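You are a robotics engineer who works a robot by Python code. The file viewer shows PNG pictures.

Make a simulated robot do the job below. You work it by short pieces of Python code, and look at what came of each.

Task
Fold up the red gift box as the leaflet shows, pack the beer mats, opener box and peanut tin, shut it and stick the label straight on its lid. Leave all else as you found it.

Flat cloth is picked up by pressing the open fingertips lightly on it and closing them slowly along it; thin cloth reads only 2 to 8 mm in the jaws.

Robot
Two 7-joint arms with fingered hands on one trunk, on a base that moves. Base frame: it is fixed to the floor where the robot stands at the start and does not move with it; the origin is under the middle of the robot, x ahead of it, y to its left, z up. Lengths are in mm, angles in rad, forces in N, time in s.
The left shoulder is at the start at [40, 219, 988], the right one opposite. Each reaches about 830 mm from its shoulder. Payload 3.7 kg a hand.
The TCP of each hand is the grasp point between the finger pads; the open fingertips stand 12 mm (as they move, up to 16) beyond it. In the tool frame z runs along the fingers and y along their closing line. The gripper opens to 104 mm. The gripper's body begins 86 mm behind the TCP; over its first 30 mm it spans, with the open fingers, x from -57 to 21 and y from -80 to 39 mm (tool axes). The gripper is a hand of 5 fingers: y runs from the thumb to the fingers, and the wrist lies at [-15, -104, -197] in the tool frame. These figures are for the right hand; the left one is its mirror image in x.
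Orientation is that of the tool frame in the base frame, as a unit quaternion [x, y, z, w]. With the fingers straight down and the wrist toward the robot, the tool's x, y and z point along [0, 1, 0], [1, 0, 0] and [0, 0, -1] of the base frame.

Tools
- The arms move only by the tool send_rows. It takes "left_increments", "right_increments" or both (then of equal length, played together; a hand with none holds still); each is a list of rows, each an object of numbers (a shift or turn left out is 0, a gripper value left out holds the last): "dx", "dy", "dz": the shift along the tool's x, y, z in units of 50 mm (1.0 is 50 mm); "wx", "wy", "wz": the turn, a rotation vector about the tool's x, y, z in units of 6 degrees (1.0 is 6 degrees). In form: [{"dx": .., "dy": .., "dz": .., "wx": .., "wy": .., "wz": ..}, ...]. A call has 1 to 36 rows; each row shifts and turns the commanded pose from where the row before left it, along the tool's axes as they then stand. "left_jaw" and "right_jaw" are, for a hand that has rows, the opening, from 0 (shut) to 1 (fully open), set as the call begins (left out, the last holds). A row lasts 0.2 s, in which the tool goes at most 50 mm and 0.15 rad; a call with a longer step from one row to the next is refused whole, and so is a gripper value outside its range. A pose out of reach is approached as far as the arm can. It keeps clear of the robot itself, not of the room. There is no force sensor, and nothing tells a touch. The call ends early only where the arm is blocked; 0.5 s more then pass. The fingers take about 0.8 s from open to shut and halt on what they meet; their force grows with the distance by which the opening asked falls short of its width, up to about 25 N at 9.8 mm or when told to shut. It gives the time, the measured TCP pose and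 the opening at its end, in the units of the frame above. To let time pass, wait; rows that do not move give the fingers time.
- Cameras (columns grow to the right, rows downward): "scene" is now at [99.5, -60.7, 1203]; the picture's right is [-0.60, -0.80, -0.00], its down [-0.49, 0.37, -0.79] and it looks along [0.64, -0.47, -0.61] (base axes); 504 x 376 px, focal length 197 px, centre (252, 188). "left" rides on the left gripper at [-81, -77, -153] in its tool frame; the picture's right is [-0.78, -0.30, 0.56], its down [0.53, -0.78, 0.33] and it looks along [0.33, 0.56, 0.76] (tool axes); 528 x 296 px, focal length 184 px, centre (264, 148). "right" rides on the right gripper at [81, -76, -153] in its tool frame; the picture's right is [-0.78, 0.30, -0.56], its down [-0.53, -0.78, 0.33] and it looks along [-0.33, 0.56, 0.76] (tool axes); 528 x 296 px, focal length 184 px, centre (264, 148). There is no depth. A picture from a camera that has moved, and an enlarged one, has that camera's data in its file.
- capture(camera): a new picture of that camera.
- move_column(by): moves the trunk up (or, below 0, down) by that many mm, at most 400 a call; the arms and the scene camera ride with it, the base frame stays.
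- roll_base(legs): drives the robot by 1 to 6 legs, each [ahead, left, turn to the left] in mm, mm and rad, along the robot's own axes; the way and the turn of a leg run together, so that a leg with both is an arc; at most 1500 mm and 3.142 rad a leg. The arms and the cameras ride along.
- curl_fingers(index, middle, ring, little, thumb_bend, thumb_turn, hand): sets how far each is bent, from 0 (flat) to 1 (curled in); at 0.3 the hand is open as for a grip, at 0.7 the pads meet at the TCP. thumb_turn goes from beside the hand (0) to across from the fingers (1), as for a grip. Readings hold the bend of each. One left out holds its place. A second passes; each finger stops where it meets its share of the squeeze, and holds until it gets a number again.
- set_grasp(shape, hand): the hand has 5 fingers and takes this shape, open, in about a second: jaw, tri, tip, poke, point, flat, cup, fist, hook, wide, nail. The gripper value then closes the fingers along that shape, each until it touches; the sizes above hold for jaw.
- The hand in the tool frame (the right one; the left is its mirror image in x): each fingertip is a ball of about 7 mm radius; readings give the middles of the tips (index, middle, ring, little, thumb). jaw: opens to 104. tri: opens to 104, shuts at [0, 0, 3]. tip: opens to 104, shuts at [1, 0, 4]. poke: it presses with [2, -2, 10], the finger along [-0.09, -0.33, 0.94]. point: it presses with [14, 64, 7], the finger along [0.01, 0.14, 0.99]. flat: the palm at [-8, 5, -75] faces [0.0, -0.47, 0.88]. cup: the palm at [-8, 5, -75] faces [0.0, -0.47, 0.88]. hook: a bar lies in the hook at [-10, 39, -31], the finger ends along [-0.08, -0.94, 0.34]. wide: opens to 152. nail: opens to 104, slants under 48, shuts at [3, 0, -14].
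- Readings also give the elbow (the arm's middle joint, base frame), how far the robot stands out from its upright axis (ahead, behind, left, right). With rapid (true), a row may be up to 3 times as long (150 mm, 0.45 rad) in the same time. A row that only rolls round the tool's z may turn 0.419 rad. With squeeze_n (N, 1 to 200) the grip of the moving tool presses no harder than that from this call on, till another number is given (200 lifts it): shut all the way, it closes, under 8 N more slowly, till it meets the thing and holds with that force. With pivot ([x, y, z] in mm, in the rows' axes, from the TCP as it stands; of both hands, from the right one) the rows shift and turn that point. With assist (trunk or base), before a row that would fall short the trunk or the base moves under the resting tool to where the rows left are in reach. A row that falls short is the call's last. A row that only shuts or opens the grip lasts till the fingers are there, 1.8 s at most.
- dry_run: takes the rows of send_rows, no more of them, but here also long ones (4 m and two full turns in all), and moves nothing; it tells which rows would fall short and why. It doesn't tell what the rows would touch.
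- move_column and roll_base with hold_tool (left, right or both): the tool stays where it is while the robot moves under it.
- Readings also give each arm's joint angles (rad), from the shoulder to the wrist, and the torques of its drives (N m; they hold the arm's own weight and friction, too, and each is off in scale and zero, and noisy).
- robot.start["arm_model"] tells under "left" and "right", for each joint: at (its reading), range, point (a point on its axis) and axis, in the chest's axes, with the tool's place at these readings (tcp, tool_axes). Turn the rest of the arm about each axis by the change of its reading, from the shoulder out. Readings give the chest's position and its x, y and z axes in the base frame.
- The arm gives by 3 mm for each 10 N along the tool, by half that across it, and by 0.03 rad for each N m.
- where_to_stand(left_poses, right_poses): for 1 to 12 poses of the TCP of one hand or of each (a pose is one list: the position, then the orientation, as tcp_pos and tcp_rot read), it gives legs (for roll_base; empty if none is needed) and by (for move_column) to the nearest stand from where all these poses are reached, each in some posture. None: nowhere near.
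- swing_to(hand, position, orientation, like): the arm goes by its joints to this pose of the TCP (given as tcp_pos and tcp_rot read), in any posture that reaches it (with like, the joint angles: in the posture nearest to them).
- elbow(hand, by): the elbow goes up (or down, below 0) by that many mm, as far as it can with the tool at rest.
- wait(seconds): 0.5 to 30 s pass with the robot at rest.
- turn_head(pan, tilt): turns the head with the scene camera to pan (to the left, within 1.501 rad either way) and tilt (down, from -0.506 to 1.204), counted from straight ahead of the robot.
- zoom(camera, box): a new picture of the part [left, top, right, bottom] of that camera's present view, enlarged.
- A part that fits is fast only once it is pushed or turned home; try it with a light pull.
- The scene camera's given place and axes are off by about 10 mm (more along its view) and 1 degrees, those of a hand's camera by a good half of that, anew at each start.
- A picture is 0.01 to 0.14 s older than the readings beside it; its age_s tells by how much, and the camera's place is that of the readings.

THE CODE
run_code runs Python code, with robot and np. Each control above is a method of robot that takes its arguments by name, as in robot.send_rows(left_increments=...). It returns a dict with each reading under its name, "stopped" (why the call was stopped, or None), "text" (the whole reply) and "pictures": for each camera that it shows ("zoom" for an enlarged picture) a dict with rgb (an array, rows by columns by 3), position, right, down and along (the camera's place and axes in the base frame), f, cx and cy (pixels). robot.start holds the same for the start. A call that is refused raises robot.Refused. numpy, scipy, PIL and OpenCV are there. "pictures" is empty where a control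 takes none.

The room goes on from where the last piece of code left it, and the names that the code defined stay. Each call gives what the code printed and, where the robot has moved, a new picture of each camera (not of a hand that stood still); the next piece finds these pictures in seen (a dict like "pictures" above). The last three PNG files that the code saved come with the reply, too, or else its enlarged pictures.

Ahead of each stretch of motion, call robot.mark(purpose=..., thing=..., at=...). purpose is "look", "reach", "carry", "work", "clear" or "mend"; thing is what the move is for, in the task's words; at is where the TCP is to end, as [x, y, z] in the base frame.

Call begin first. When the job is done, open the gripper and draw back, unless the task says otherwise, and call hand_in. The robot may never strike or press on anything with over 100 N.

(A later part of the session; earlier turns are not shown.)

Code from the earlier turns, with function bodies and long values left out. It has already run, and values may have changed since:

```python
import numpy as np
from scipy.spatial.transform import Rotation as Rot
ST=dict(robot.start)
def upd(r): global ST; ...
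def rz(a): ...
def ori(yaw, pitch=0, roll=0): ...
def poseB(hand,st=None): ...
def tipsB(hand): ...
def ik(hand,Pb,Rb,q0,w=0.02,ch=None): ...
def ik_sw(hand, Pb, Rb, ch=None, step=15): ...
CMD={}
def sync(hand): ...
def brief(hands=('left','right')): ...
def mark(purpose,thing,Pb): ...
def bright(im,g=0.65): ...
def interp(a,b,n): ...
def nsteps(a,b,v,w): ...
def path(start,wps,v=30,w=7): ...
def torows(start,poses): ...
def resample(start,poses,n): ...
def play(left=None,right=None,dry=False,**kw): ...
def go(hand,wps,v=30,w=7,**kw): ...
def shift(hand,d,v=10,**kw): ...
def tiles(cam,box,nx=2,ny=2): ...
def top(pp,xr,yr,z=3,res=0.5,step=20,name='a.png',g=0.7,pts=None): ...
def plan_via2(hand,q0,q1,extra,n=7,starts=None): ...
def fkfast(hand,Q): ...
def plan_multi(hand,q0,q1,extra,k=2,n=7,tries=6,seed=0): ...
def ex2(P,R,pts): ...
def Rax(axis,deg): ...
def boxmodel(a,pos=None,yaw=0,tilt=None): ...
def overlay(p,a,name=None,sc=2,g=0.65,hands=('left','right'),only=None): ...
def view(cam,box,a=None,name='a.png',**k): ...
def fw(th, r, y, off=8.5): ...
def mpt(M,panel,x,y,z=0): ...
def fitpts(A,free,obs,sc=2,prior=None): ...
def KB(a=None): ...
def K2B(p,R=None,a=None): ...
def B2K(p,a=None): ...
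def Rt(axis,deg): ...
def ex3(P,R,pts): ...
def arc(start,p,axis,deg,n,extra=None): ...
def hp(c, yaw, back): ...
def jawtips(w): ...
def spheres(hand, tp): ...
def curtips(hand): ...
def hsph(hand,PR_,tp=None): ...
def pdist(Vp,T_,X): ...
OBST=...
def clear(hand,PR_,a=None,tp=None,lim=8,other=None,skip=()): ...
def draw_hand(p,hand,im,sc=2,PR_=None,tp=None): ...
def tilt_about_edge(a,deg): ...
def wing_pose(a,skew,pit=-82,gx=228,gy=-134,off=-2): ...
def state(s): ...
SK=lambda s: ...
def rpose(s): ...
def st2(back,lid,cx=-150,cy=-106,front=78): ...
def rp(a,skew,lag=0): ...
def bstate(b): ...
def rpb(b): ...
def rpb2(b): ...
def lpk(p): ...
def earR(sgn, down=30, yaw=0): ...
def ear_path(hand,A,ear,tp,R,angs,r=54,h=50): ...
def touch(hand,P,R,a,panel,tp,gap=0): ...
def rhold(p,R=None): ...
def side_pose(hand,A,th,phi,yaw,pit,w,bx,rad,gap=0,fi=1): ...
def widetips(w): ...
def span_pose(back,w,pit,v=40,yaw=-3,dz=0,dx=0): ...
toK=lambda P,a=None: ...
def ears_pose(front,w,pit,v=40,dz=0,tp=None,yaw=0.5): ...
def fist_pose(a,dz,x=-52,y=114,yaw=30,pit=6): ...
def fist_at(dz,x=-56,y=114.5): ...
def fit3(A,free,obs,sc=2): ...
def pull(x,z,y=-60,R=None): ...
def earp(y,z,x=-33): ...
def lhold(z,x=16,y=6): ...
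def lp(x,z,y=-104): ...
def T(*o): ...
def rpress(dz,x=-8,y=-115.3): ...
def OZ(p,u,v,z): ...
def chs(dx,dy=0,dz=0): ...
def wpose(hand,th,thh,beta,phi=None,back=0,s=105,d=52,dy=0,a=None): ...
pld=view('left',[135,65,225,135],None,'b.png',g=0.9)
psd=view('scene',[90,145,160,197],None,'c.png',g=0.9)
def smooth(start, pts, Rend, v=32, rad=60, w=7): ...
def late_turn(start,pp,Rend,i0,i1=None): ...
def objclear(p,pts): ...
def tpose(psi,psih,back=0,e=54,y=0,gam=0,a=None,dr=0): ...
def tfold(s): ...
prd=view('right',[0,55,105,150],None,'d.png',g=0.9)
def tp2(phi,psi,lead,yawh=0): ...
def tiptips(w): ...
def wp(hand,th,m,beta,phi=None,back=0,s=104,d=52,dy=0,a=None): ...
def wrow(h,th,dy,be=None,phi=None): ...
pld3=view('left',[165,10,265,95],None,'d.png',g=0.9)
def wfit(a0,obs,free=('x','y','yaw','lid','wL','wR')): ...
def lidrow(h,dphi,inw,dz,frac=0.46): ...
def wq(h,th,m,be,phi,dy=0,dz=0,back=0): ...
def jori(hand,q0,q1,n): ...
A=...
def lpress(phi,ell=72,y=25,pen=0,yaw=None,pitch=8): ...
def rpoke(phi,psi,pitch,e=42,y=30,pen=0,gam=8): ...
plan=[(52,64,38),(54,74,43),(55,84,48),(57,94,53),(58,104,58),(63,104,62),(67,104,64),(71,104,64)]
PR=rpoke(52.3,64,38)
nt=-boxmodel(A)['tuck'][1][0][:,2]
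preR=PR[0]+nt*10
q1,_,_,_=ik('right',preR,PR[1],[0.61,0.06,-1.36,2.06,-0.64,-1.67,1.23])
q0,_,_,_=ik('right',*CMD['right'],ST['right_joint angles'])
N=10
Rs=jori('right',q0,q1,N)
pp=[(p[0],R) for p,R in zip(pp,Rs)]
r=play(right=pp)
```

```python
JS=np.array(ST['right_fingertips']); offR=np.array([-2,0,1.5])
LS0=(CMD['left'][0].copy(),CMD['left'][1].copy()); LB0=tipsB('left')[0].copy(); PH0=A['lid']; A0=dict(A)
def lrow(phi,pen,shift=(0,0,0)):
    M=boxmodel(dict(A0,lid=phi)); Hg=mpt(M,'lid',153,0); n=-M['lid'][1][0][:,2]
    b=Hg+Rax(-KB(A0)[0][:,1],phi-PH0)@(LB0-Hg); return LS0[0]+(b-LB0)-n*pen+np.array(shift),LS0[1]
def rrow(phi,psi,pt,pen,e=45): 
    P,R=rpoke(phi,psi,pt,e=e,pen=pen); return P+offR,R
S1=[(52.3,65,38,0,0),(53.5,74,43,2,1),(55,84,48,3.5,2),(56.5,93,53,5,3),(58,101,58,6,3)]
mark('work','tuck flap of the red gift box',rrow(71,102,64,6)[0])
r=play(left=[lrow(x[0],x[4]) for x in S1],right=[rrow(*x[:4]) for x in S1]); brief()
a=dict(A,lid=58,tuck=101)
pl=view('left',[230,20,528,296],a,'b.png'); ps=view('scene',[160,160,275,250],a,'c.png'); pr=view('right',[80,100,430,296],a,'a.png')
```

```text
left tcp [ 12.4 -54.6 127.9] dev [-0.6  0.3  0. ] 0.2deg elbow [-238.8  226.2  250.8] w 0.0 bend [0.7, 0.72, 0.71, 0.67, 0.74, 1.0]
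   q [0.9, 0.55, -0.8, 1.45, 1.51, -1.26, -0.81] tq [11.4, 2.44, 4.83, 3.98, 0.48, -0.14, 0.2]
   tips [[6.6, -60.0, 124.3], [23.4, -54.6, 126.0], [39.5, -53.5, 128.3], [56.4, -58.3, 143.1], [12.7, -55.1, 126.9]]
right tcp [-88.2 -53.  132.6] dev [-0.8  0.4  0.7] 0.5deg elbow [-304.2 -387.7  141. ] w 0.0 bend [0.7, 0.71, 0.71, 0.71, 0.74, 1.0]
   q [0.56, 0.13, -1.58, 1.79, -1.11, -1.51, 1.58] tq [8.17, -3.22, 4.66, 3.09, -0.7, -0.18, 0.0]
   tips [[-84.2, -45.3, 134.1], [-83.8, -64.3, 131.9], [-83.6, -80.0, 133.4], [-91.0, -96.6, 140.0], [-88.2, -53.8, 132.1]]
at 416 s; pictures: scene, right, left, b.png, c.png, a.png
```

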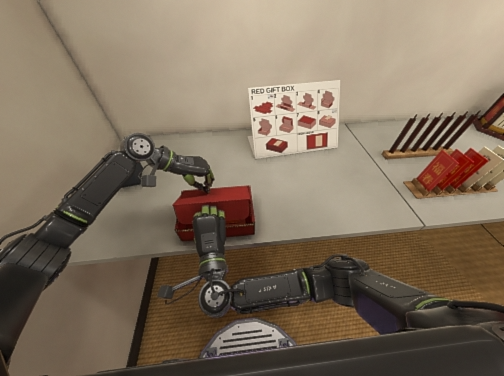

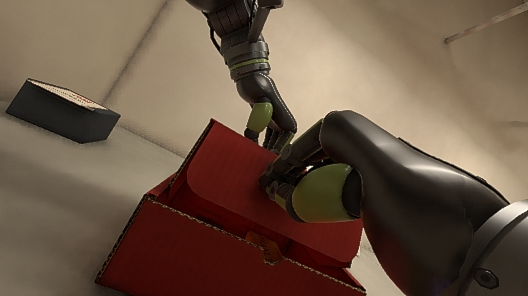

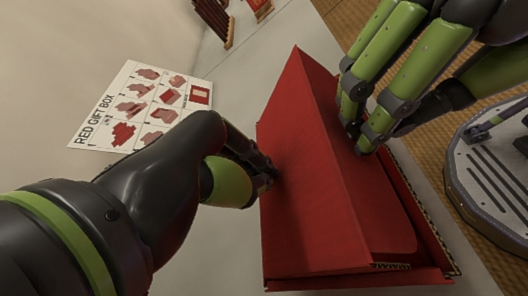

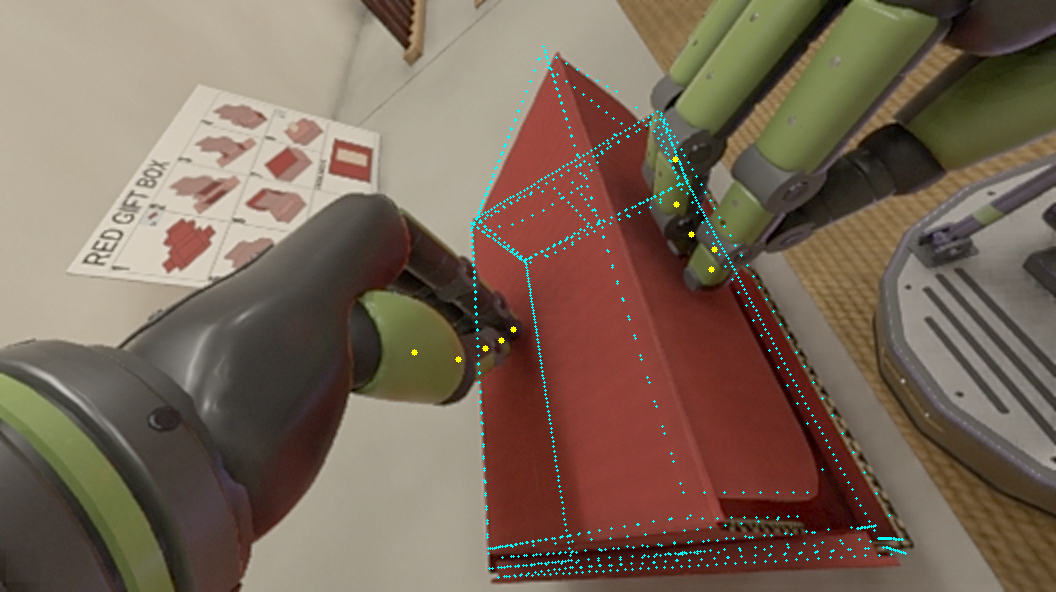

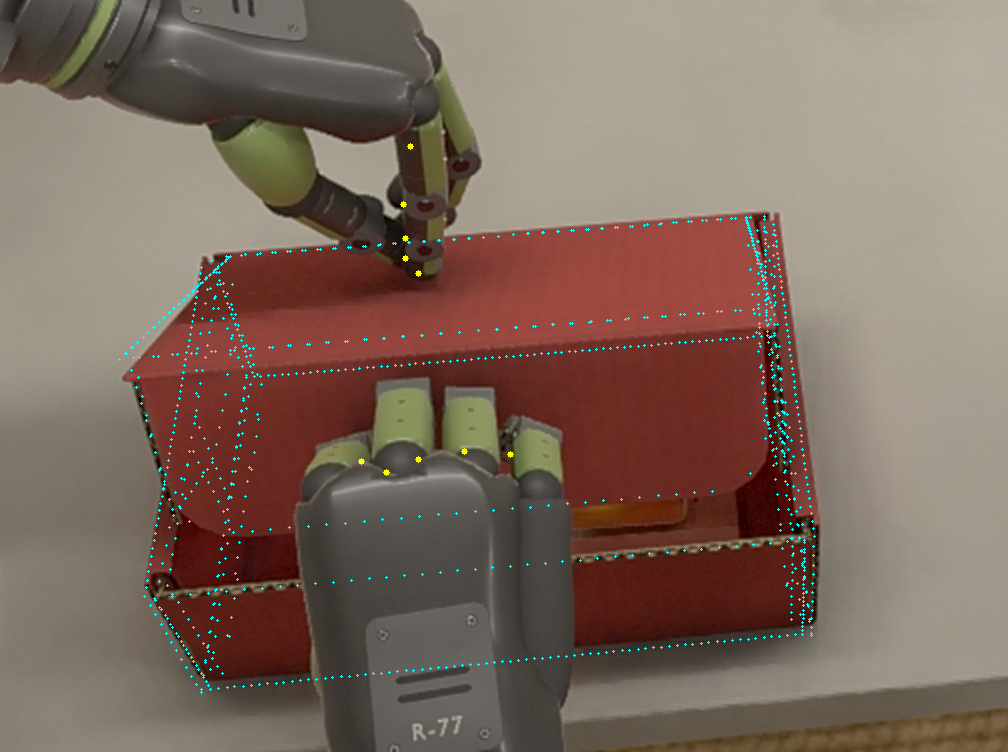

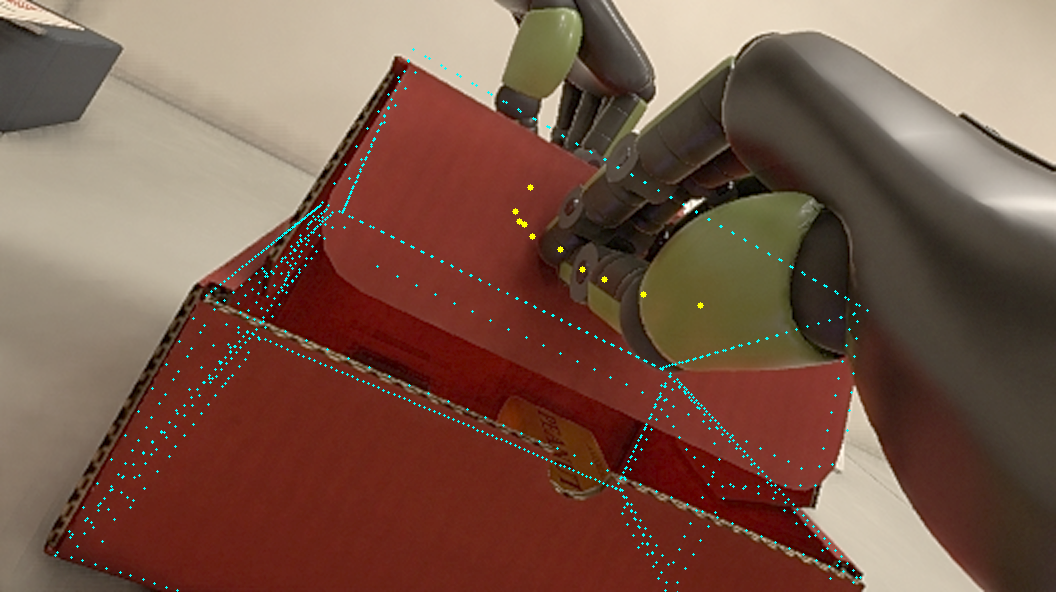

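```python
a1=fitpts(a,['x','y','yaw','lid','tuck','front'],[(ps,'lid',302,108.5,125,378),(ps,'lid',302,-108.5,774,330),(ps,'front',-152,116.5,152,594),(ps,'front',-152,-116.5,812,538),(ps,'front',-76,-116.5,812,622),(ps,'sL',77,196,204,258),(ps,'sR',77,-196,777,213),(ps,'tuck',373,84,238,537),(ps,'tuck',373,-84,700,497),(pl,'lid',302,108.5,722,525),(pl,'lid',302,-108.5,557,54),(pl,'front',-152,116.5,910,545),(pr,'lid',302,108.5,399,59),(pr,'front',-152,116.5,197,292),(pr,'front',-76,116.5,50,550),(pr,'tuck',373,84,360,290),(pr,'tuck',373,-84,790,488)])
M=boxmodel(a1); print('tip',toK(mpt(M,'tuck',373,0),a1).round(1),'wall top',toK(mpt(M,'front',-152,0),a1).round(1))
Rt1,tt=M['tuck'][1]; print(((tipsB('right')-tt)@Rt1-[302,0,0]).round(1).tolist())
for dphi in (3,6,9,12): print(dphi,toK(mpt(boxmodel(dict(a1,lid=a1['lid']+dphi)),'tuck',373,0),a1).round(1))
```

```text
{'x': -18.8, 'y': -79.8, 'yaw': -0.8, 'lid': 61.3, 'tuck': 102.5, 'front': 86.8} res [1.0, 1.5, 1.5, 3.8, 6.1, 2.6, 4.3, 1.1, 3.8, 2.4, 0.8, 1.8, 2.3, 5.2, 6.1, 0.1, 2.3]
tip [-68.5   0.   95.7] wall top [-80.2  -0.   80.9]
[[34.1, 33.6, -10.8], [35.9, 14.6, -9.3], [34.3, -1.1, -9.5], [30.6, -17.8, -18.5], [37.3, 25.0, -13.8]]
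3 [-69.1   0.   87.8]
6 [-69.2  -0.   79.9]
9 [-68.9   0.   72.1]
12 [-68.1  -0.   64.2]
at 416 s; pictures: none, as the robot has not moved
```

```python
A=dict(a1); yk=KB(A)[0][:,1]; xk=KB(A)[0][:,0]
LS0=(CMD['left'][0].copy(),CMD['left'][1].copy()); LB0=tipsB('left')[0].copy(); PH0=A['lid']; A0=dict(A)
RS0=(CMD['right'][0].copy(),CMD['right'][1].copy()); RB0=tipsB('right')[1].copy(); Hg=mpt(boxmodel(A),'lid',153,0)
def rr(d,frac=0.3):
    R=Rax(-yk,d*frac)@RS0[1]; b=Hg+Rax(-yk,d)@(RB0-Hg); loc=RS0[1].T@(RB0-RS0[0]); return b-R@loc,R
ds=(3,6.5,10,13)
print(clear('right',rr(13),dict(A,lid=PH0+13),lim=12))
r=play(left=[lrow(PH0+d,min(1,d/6)) for d in ds],right=[rr(d) for d in ds]); brief()
a=dict(A,lid=PH0+13)
pl=view('left',[230,20,528,296],a,'b.png'); ps=view('scene',[160,160,275,250],a,'c.png'); pr=view('right',[80,100,430,296],a,'a.png')
```

```text
{'front:ring_tip': 11, 'front:thumb_tip': 7, 'front:index_tip': 11, 'front:middle_tip': 10, 'front:thumb': 6, 'lid:index': 10, 'lid:middle': 6, 'lid:ring': 8, 'tuck:index': 3, 'tuck:middle': 0, 'tuck:ring_tip': 0, 'tuck:little': 11, 'tuck:little_tip': 8, 'tuck:ring': 1, 'tuck:thumb_tip': 4, 'tuck:index_tip': 1, 'tuck:middle_tip': 0}
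left tcp [  3.5 -55.4 114.5] dev [-1.  -0.6  1.3] 0.3deg elbow [-250.   229.3  241. ] w 0.0 bend [0.7, 0.72, 0.71, 0.67, 0.74, 1.0]
   q [0.86, 0.56, -0.8, 1.48, 1.5, -1.23, -0.81] tq [11.02, 2.61, 4.62, 4.22, 0.42, -0.12, 0.27]
   tips [[-2.3, -60.7, 110.9], [14.6, -55.4, 112.6], [30.6, -54.3, 114.9], [47.6, -59.0, 129.7], [3.9, -55.9, 113.5]]
right tcp [-96.  -53.   95.5] dev [-1.1  0.3 -1.9] 0.6deg elbow [-314.5 -383.9  135.7] w 0.0 bend [0.71, 0.71, 0.71, 0.71, 0.74, 1.0]
   q [0.52, 0.13, -1.65, 1.65, -1.23, -1.52, 1.72] tq [8.29, -3.19, 4.73, 3.9, -0.76, -0.52, -0.11]
   tips [[-92.5, -47.4, 97.0], [-91.5, -64.2, 95.1], [-91.2, -79.9, 97.2], [-99.3, -96.6, 102.8], [-95.5, -55.6, 95.5]]
at 417 s; pictures: scene, right, left, b.png, c.png, a.png
```

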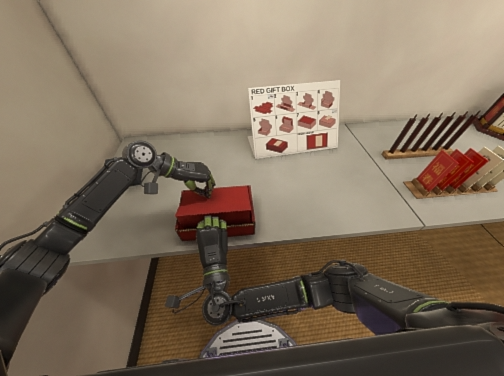

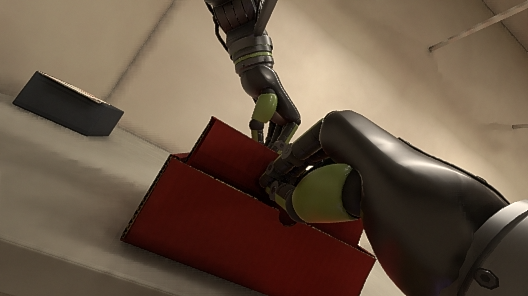

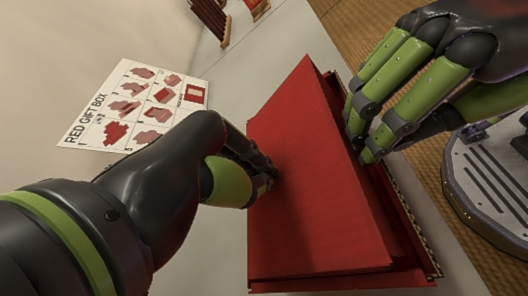

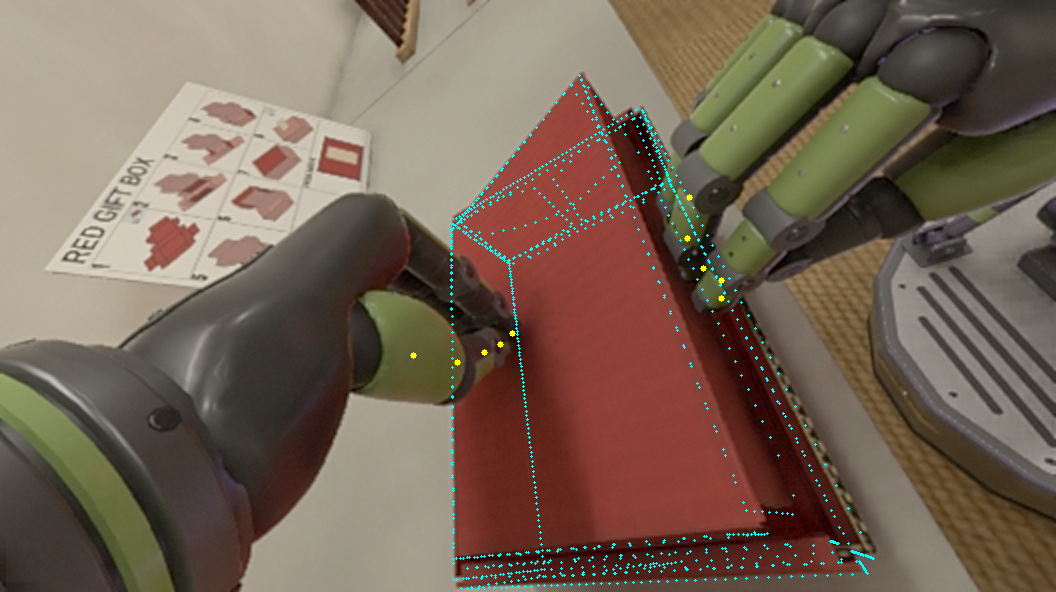

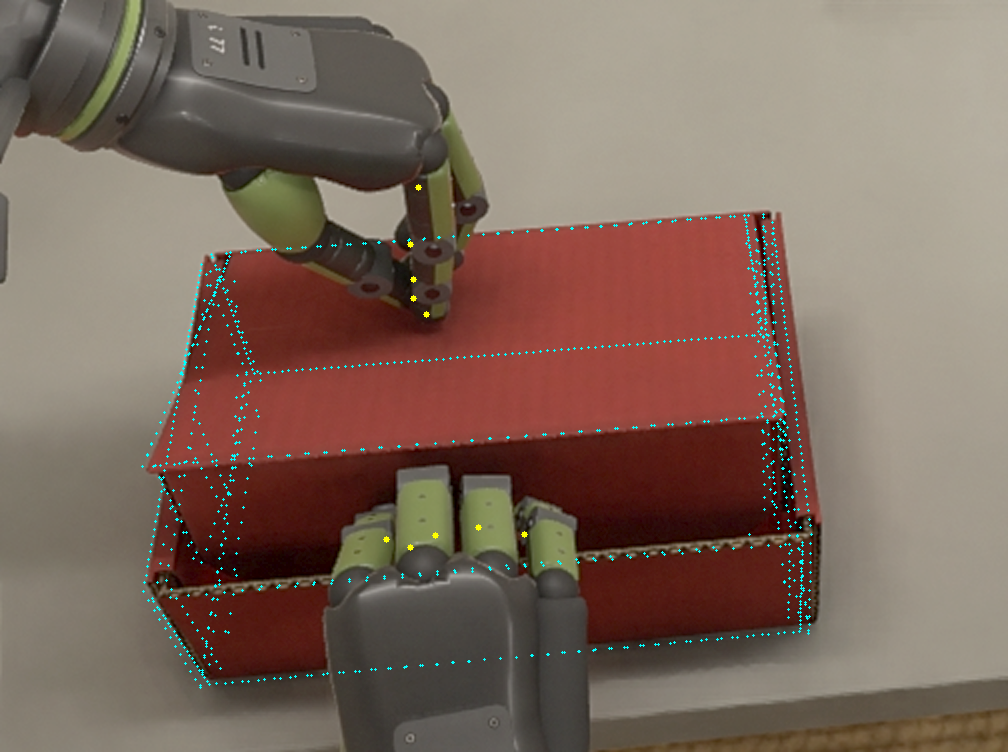

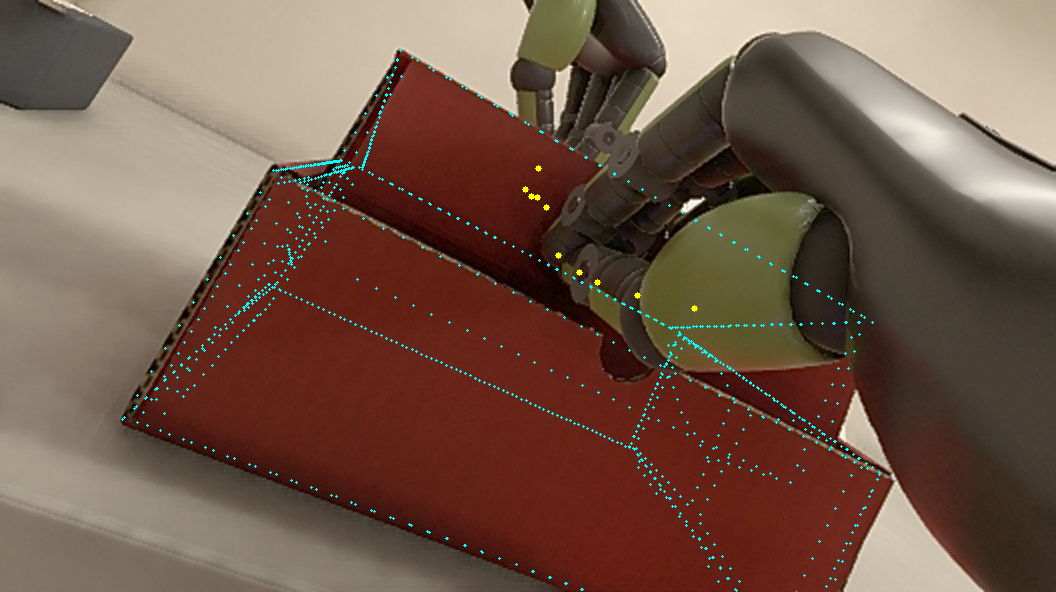

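```python
P0,R0=CMD['right']
rrows=[(P0+[-7,0,3],R0),(P0+[-15,0,9],R0),(P0+[-22,-6,22],R0),(P0+[-26,-22,38],R0),(P0+[-26,-42,48],R0),(P0+[-26,-55,52],R0),(P0+[-26,-60,53],R0)]
lrows=[lrow(p,pen) for p,pen in ((75,1),(77,1.5),(81,2),(85,2),(89,2),(92.5,2),(95,2))]
mark('work','lid of the red gift box',lrows[-1][0])
r=play(left=lrows,right=rrows); brief()
a=dict(A,lid=94,tuck=86)
pl=view('left',[200,20,528,296],a,'b.png'); ps=view('scene',[160,160,275,250],a,'c.png'); pr=view('right',[50,100,400,296],a,'a.png')
```

```text
left tcp [ -2.1 -55.9  89.8] dev [-0.9 -1.2  2.3] 0.2deg elbow [-256.5  228.7  229.7] w 0.0 bend [0.7, 0.72, 0.71, 0.67, 0.74, 1.0]
   q [0.82, 0.56, -0.81, 1.48, 1.48, -1.2, -0.84] tq [9.89, 3.38, 3.99, 3.69, 0.02, 0.02, 0.19]
   tips [[-7.8, -61.2, 86.2], [9.0, -55.9, 88.0], [25.1, -54.7, 90.3], [42.0, -59.5, 105.1], [-1.7, -56.3, 88.8]]
right tcp [-119.5 -114.   149.5] dev [ 1.3 -0.7 -0.9] 0.6deg elbow [-319.7 -448.4  144.4] w 0.0 bend [0.7, 0.71, 0.71, 0.71, 0.74, 1.0]
   q [0.53, 0.32, -1.64, 2.02, -1.23, -1.56, 1.56] tq [6.71, -2.52, 3.45, 4.69, -1.09, 0.05, 0.04]
   tips [[-115.1, -109.1, 151.8], [-114.0, -125.4, 150.7], [-114.8, -140.9, 151.3], [-123.0, -157.6, 156.8], [-119.0, -116.6, 149.5]]
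at 419 s; pictures: scene, right, left, b.png, c.png, a.png
```

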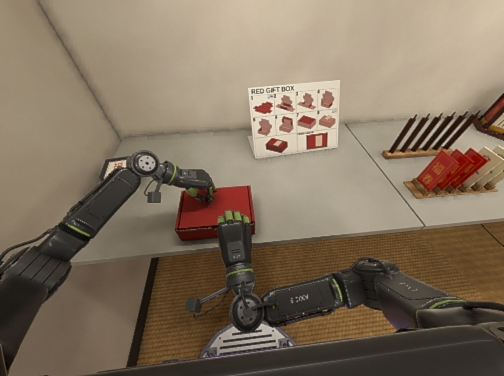

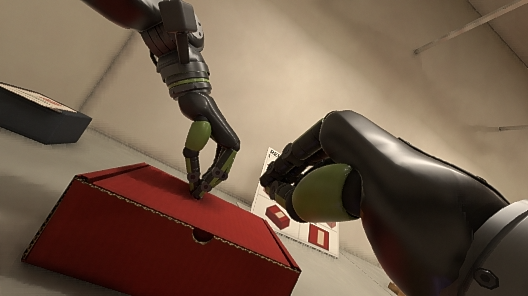

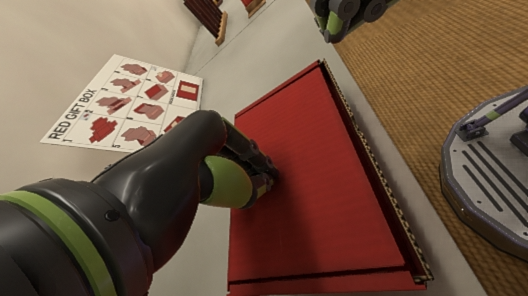

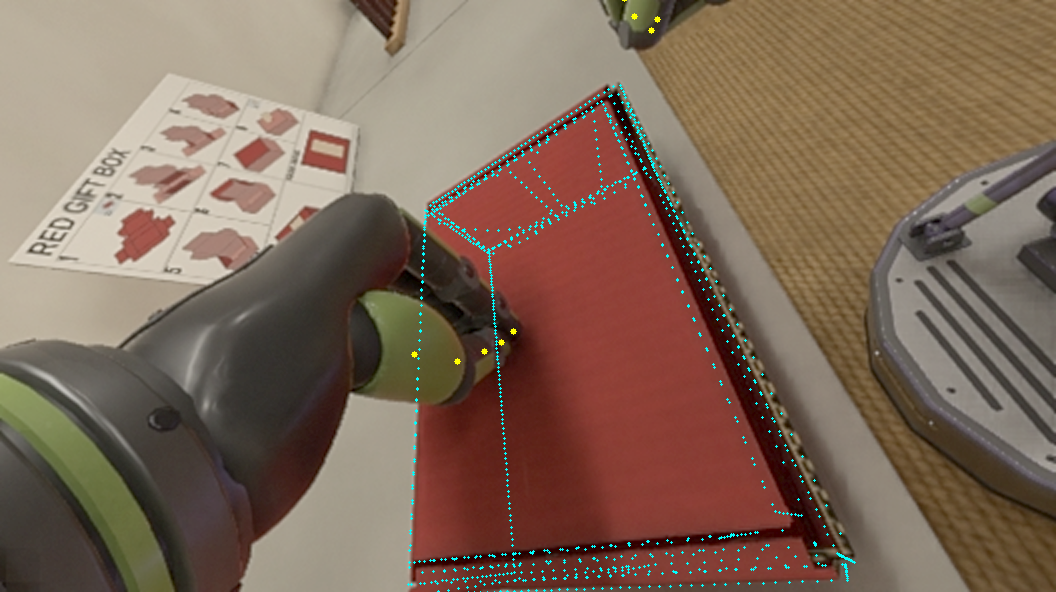

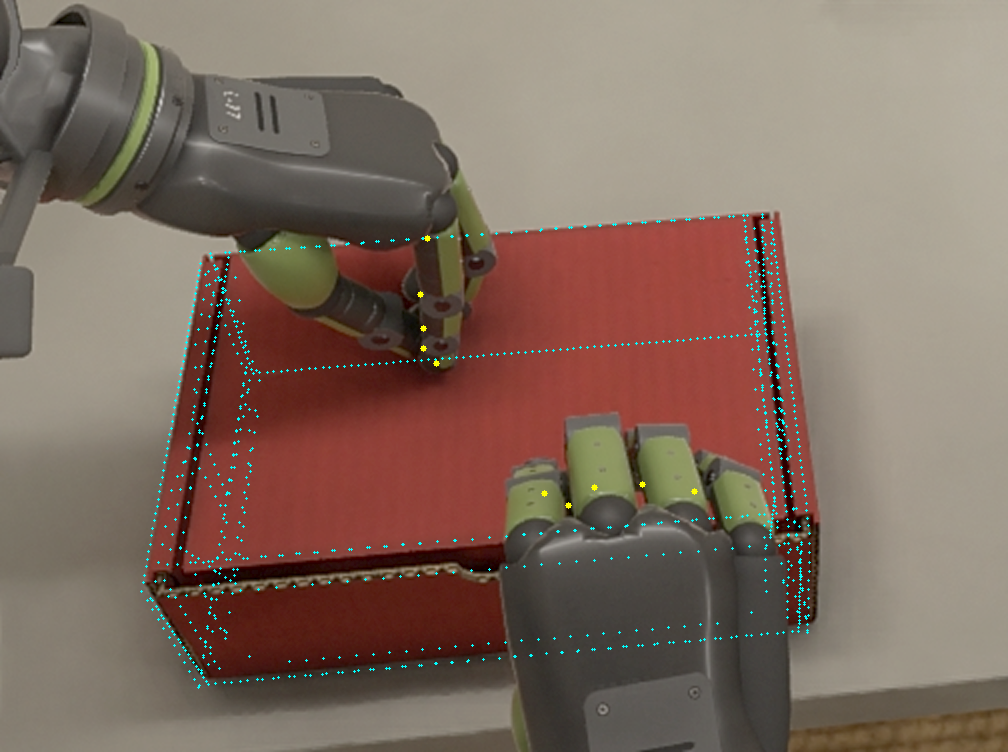

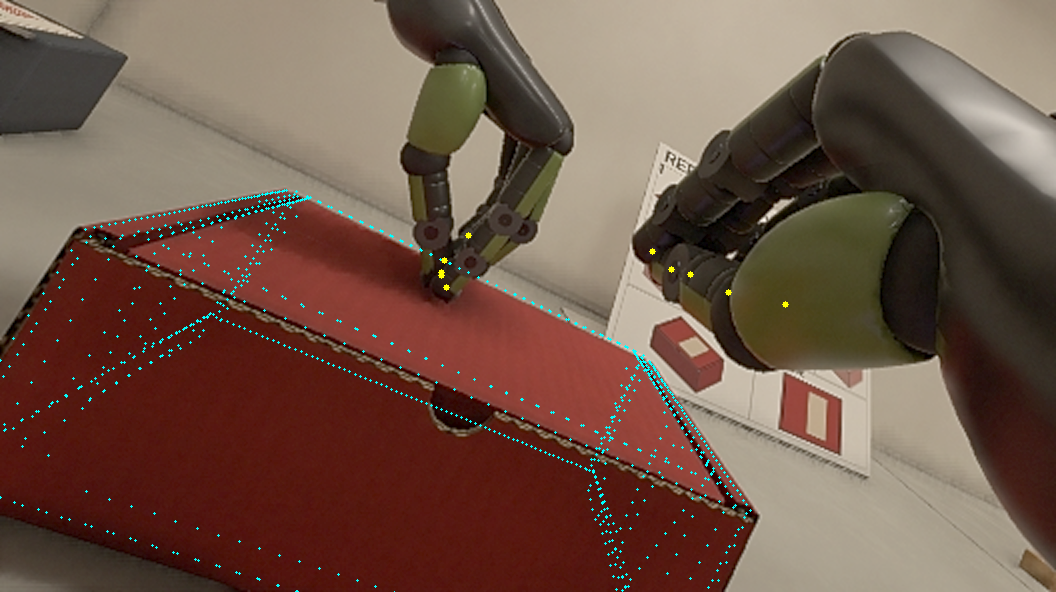

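```python
P0,R0=CMD['left']
mark('clear','lid of the red gift box',P0+[0,0,40])
r=go('left',[(P0+[0,0,6],R0,6),(P0+[0,0,18],R0,12),(P0+[0,3,42],R0,24)]); brief(('left',))
LFL=T((pld3,564,113),(prd,129,107),(pld,399,141),(psd,270,254)); LFR=T((pld3,713,271),(prd,433,219),(pld,675,188),(psd,561,211))
LNR=T((pld3,442,376),(prd,86,433),(psd,496,490)); LNL=T((pld3,268,191),(pld,311,422))
print(LFL,LFR,LNR,LNL,sep='\n')
print('bar front right',T((pld3,531,383),(prd,232,402)),'bar back right',T((pld3,551,375),(prd,257,385)),'body front right top',T((pld3,570,392),(prd,297,392)),'bottom',T((pld3,541,547),(prd,358,555)))
a=dict(A,lid=94,tuck=86)
pl=view('left',[200,20,528,296],a,'b.png'); ps=view('scene',[160,160,275,250],a,'c.png'); pr=view('right',[0,130,350,296],a,'a.png')
```

```text
left tcp [ -1.9 -50.7 131.1] dev [-0.8  1.   1.6] 0.1deg elbow [-249.3  234.   244.1] w 0.0 bend [0.7, 0.72, 0.71, 0.67, 0.74, 1.0]
   q [0.87, 0.59, -0.79, 1.53, 1.5, -1.26, -0.77] tq [13.22, 1.95, 5.67, 4.13, 0.53, 0.69, 0.21]
   tips [[-7.7, -56.1, 127.5], [9.1, -50.8, 129.3], [25.2, -49.6, 131.6], [42.1, -54.4, 146.4], [-1.6, -51.2, 130.1]]
(array([251.9, 350.6,  77.9]), [1.4, 1.1, 2.1, 3.6])
(array([262.7, 275.8,  77.4]), [2.1, 1.1, 2.3, 3.6])
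(array([142.8, 251.9,  85.8]), [1.8, 0.7, 1.8])
(array([138.8, 336.8,  78.2]), [0.8, 0.8])
bar front right (array([177. , 256.6,  70.2]), [1.1, 1.1]) bar back right (array([184.7, 257.4,  70.6]), [1.0, 1.0]) body front right top (array([192.7, 256.4,  62.6]), [0.9, 0.9]) bottom (array([178.5, 238. ,  15.4]), [1.4, 1.4])
at 420 s; pictures: scene, left, b.png, c.png, a.png
```

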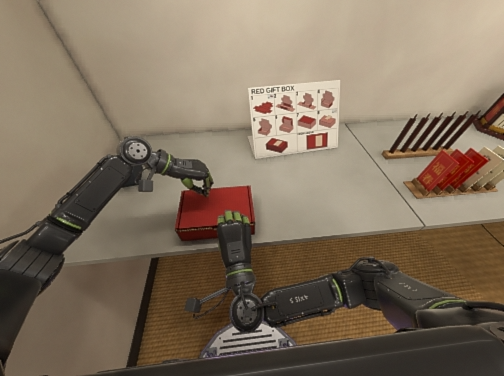

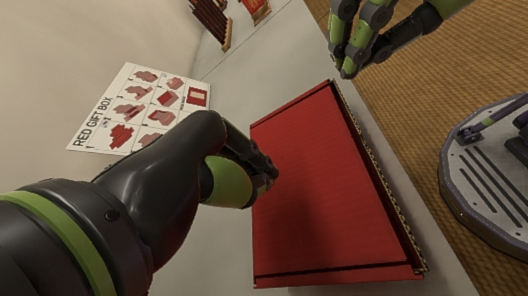

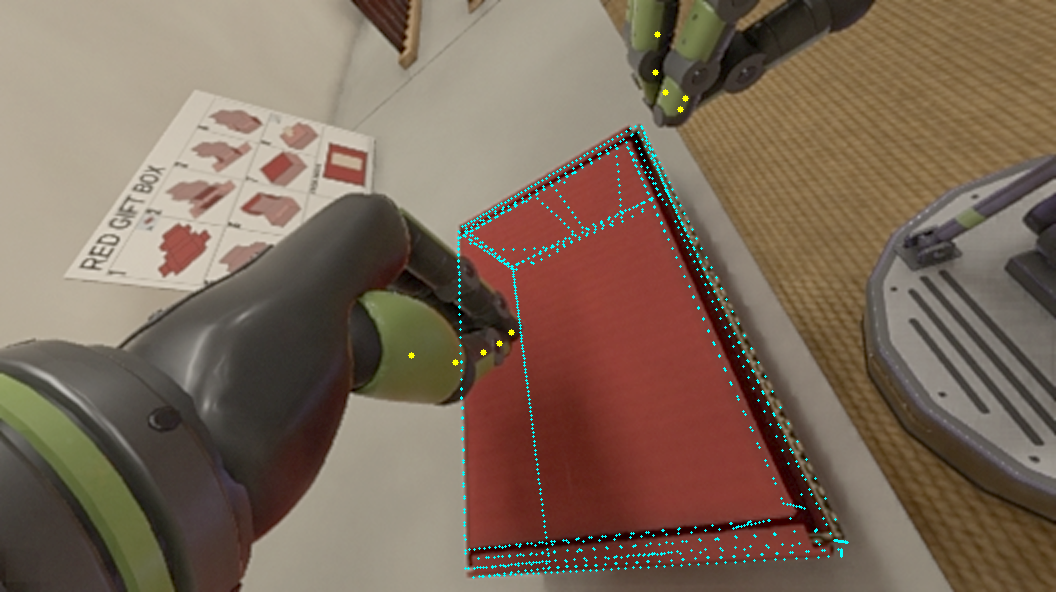

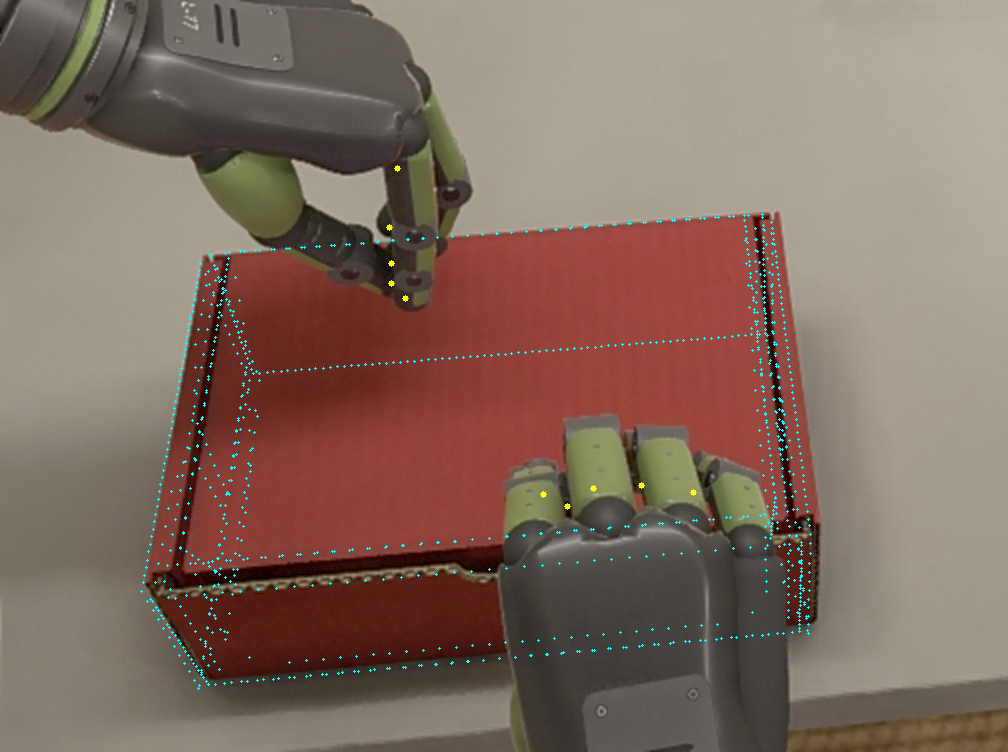

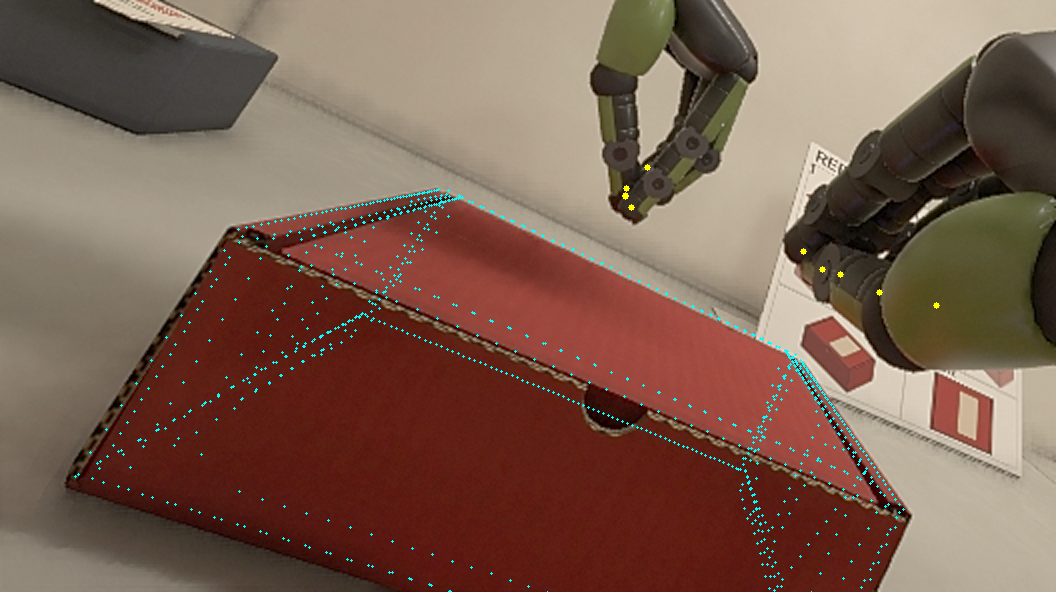

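```python
A.update(lid=95.3,tuck=86,wL=90,wR=90)
LYAW=7.5; ul=rz(LYAW)[:,0]; vl=rz(LYAW)[:,1]
Lc=np.array([200.5,305.5,77.5]); Ln=Lc-ul*57
OBST['disp']=((180,250,0),(292,378,75))
Rl=ori(LYAW,60); Pl=Ln+ul*13-Rl[:,2]*3.5; print(Pl)
for dz in (0,-60,-100):
    ch=chs(0,0,dz); print('--',dz)
    for sw,q,E in ik_sw('left',Pl,Rl,ch=ch,step=30):
        if q[5]<0 or abs(q[4])<1.6: print('  ',sw,np.round(q,2).tolist(),E.round())
    Pp=K2B((-44,-20,100),a=A); Rp=ori(A['yaw'],62)
    for sw,q,E in ik_sw('left',Pp,Rp,ch=ch,step=30):
        if q[5]<0: print('  place',sw,np.round(q,2).tolist(),E.round())
```

```text
[153.9 299.4  79.2]
-- 0
   -30 [0.57, 0.03, 0.89, 1.0, 1.55, -0.66, -1.99] [-287.   98.  149.]
   -30 [0.57, 0.03, 0.89, 1.0, -1.59, 0.66, 1.16] [-287.   98.  149.]
   0 [0.42, 0.22, 0.44, 1.0, 2.12, -0.41, -2.12] [-326.  151.  135.]
   0 [0.42, 0.22, 0.44, 1.0, -1.02, 0.41, 1.02] [-326.  151.  135.]
   30 [0.37, 0.45, -0.01, 1.0, 0.09, 0.29, 0.34] [-347.  213.  149.]
   60 [0.44, 0.68, -0.51, 1.0, -2.03, -0.44, 2.87] [-344.  267.  188.]
   60 [0.44, 0.68, -0.51, 1.0, 1.11, 0.44, -0.27] [-344.  267.  188.]
   90 [0.69, 0.85, -1.15, 1.0, -1.5, -0.7, 2.78] [-319.  300.  240.]
   120 [1.05, 0.86, -1.89, 1.0, -1.1, -0.95, 2.87] [-278.  302.  293.]
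  place -30 [-0.38, -0.2, -0.36, 1.88, -2.39, -0.3, 2.05] [-566.    5.  115.]
  place 0 [-0.18, 0.15, -0.69, 1.88, -1.71, -0.69, 1.63] [-509.  110.   95.]
  place 30 [0.15, 0.4, -1.11, 1.88, -1.42, -1.13, 1.63] [-414.  183.  115.]
  place 60 [0.59, 0.48, -1.64, 1.88, -1.16, -1.55, 1.75] [-307.  204.  167.]
  place 90 [1.02, 0.35, -2.14, 1.88, -0.83, -1.92, 1.99] [-216.  168.  240.]
-- -60
   -30 [0.59, -0.02, 0.87, 1.23, 1.26, -0.66, -1.65] [-283.   84.   92.]
   0 [0.41, 0.21, 0.44, 1.23, 1.61, -0.35, -1.57] [-329.  149.   73.]
   0 [0.41, 0.21, 0.44, 1.23, -1.53, 0.35, 1.58] [-329.  149.   73.]
   30 [0.34, 0.49, 0.03, 1.23, -0.11, 0.09, 0.56] [-356.  225.   92.]
   60 [0.41, 0.77, -0.45, 1.23, -1.63, -0.33, 2.49] [-358.  290.  142.]
   60 [0.41, 0.77, -0.45, 1.23, 1.51, 0.33, -0.65] [-358.  290.  142.]
   90 [0.73, 0.98, -1.14, 1.23, -1.28, -0.64, 2.57] [-332.  327.  211.]
   120 [1.25, 0.97, -2.01, 1.23, -0.99, -0.92, 2.76] [-287.  327.  280.]
  place -30 [-0.38, -0.24, -0.4, 2.07, -1.72, -0.23, 1.32] [-567.   -6.   58.]
  place 0 [-0.16, 0.13, -0.69, 2.07, -1.46, -0.69, 1.3] [-503.  105.   34.]
  place 30 [0.19, 0.41, -1.09, 2.07, -1.29, -1.15, 1.41] [-403.  185.   58.]
  place 60 [0.66, 0.51, -1.59, 2.07, -1.08, -1.58, 1.59] [-293.  212.  122.]
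  place 90 [1.12, 0.39, -2.1, 2.07, -0.78, -1.95, 1.87] [-203.  178.  209.]
-- -100
   -30 [0.61, -0.03, 0.85, 1.34, 1.09, -0.68, -1.46] [-276.   79.   57.]
   0 [0.42, 0.22, 0.44, 1.34, 1.26, -0.37, -1.2] [-325.  151.   36.]
   30 [0.34, 0.52, 0.05, 1.34, 0.85, -0.05, -0.37] [-356.  233.   57.]
   60 [0.42, 0.82, -0.42, 1.34, -1.29, -0.3, 2.17] [-361.  302.  114.]
   90 [0.79, 1.05, -1.15, 1.34, -1.13, -0.61, 2.44] [-338.  341.  192.]
   120 [1.41, 1.03, -2.11, 1.34, -0.91, -0.9, 2.7] [-293.  338.  270.]
  place -30 [-0.36, -0.27, -0.44, 2.18, -1.21, -0.26, 0.75] [-561.  -17.   19.]
  place 0 [-0.13, 0.11, -0.7, 2.18, -1.29, -0.72, 1.07] [-493.   97.   -7.]
  place 30 [0.23, 0.39, -1.06, 2.18, -1.19, -1.17, 1.26] [-391.  180.   19.]
  place 60 [0.71, 0.51, -1.55, 2.18, -1.01, -1.6, 1.48] [-282.  212.   91.]
  place 90 [1.19, 0.41, -2.05, 2.18, -0.73, -1.97, 1.79] [-195.  183.  189.]
at 420 s; pictures: none, as the robot has not moved
```

```python
def tritips(w): return np.array([[6,7+w/2,4],[-11,7+w/2,4],[-24.8,-7.7,-56],[-36,-9,-62.7],[0,-8-w/2,3]])
preL=Pl-ul*45+[0,0,6]
q0,_,_,_=ik('left',*CMD['left'],ST['left_joint angles']); q1,e,_,_=ik('left',preL,Rl,[0.36,0.24,0.44,1.2,1.8,-0.4,-1.8]); print(q1.round(2),e)
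N=16; Rs=jori('left',q0,q1,N); Rs[-1]=Rl
pp=resample(CMD['left'],smooth(CMD['left'],[(10,60,150),preL+[-15,-35,25],preL],Rl,v=20,rad=50),N); pp=[(p[0],R) for p,R in zip(pp,Rs)]
SR=hsph('right',poseB('right'))[0]
print(max(np.degrees(Rot.from_matrix(a_[1].T@b_[1]).magnitude()) for a_,b_ in zip([CMD['left']]+pp,pp)),[(i,clear('left',p,A,tp=tritips(50),lim=25,other=SR)) for i,p in enumerate(pp) if clear('left',p,A,tp=tritips(50),lim=25,other=SR)])
q=q0
for p in pp[1::2]:
    q,e,an,pts=ik('left',*p,q); print(np.round(q,2).tolist(),round(e),pts[3].round(),pts[5].round())
print(clear('left',(Pl,Rl),A,tp=tritips(20),lim=35))
play(left=pp+[(Pl-ul*20,Rl),(Pl,Rl)],dry=True)
```

```text
[ 0.3  0.1  0.5  1.3  1.9 -0.4 -1.8] 0.0027909792430107273
turn 115.0407277400154
7.608026658659084 []
[0.68, 0.69, -0.59, 1.58, 1.67, -1.12, -1.02] 0 [-297.  268.  222.] [-34. 153. 282.]
[0.46, 0.73, -0.35, 1.56, 1.86, -1.05, -1.27] 0 [-343.  281.  201.] [-60. 221. 250.]
[0.3, 0.68, -0.12, 1.49, 2.02, -1.01, -1.51] 0 [-376.  271.  176.] [-84. 270. 208.]
[0.21, 0.58, 0.06, 1.4, 2.11, -0.98, -1.69] 0 [-392.  248.  152.] [-103.  299.  163.]
[0.17, 0.47, 0.2, 1.33, 2.17, -0.89, -1.81] 0 [-400.  222.  134.] [-120.  309.  128.]
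[0.17, 0.38, 0.3, 1.3, 2.18, -0.74, -1.88] 0 [-399.  198.  123.] [-128.  307.  107.]
[0.2, 0.3, 0.36, 1.28, 2.15, -0.55, -1.93] 0 [-391.  176.  117.] [-125.  298.   97.]
[0.23, 0.24, 0.39, 1.26, 2.1, -0.32, -1.96] 0 [-380.  156.  114.] [-114.  279.   93.]
{'disp:index': 26, 'disp:middle': 26, 'disp:thumb_tip': 25, 'disp:index_tip': 15, 'disp:middle_tip': 16, 'disp:thumb': 35}
every row is in reach
left fingertips at the last pose, as now bent (base frame): [[848.0, 27.0, 862.0], [849.0, 44.0, 860.0], [851.0, 61.0, 864.0], [848.0, 78.0, 879.0], [845.0, 34.0, 860.0]]
at 420 s; pictures: scene
```

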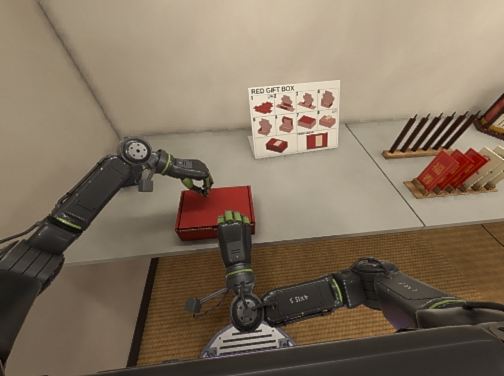

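```python
mark('reach','label',Pl)
r=upd(robot.set_grasp(shape='tri',hand='left'))
r=play(left=pp,left_jaw=0.28); brief(('left',)); print(ST['left_fingertips'])
pl=view('left',[150,60,400,260],None,'b.png',g=0.8); ps=view('scene',[85,145,165,210],None,'c.png',g=0.8); pr=view('right',[0,70,130,170],None,'a.png',g=0.8)
```

```text
left tcp [107.6 294.   86.9] dev [-1.7  0.5  1.6] 0.3deg elbow [-382.6  162.7  114.9] w 27.3 bend [0.59, 0.59, 0.95, 0.96, 0.59, 1.0]
   q [0.22, 0.26, 0.35, 1.26, 2.2, -0.3, -2.02] tq [9.06, 7.52, 2.06, 7.01, 0.16, -0.49, 0.26]
   tips [[122.9, 287.6, 103.6], [120.0, 305.2, 103.1], [53.5, 312.2, 108.3], [45.8, 322.5, 110.4], [99.4, 293.4, 66.1]]
[[-8.3, 21.6, 4.2], [9.6, 20.9, 3.8], [24.9, -7.0, -55.2], [36.1, -8.3, -61.8], [0.5, -22.1, 3.2]]
at 425 s; pictures: scene, left, b.png, c.png, a.png
```

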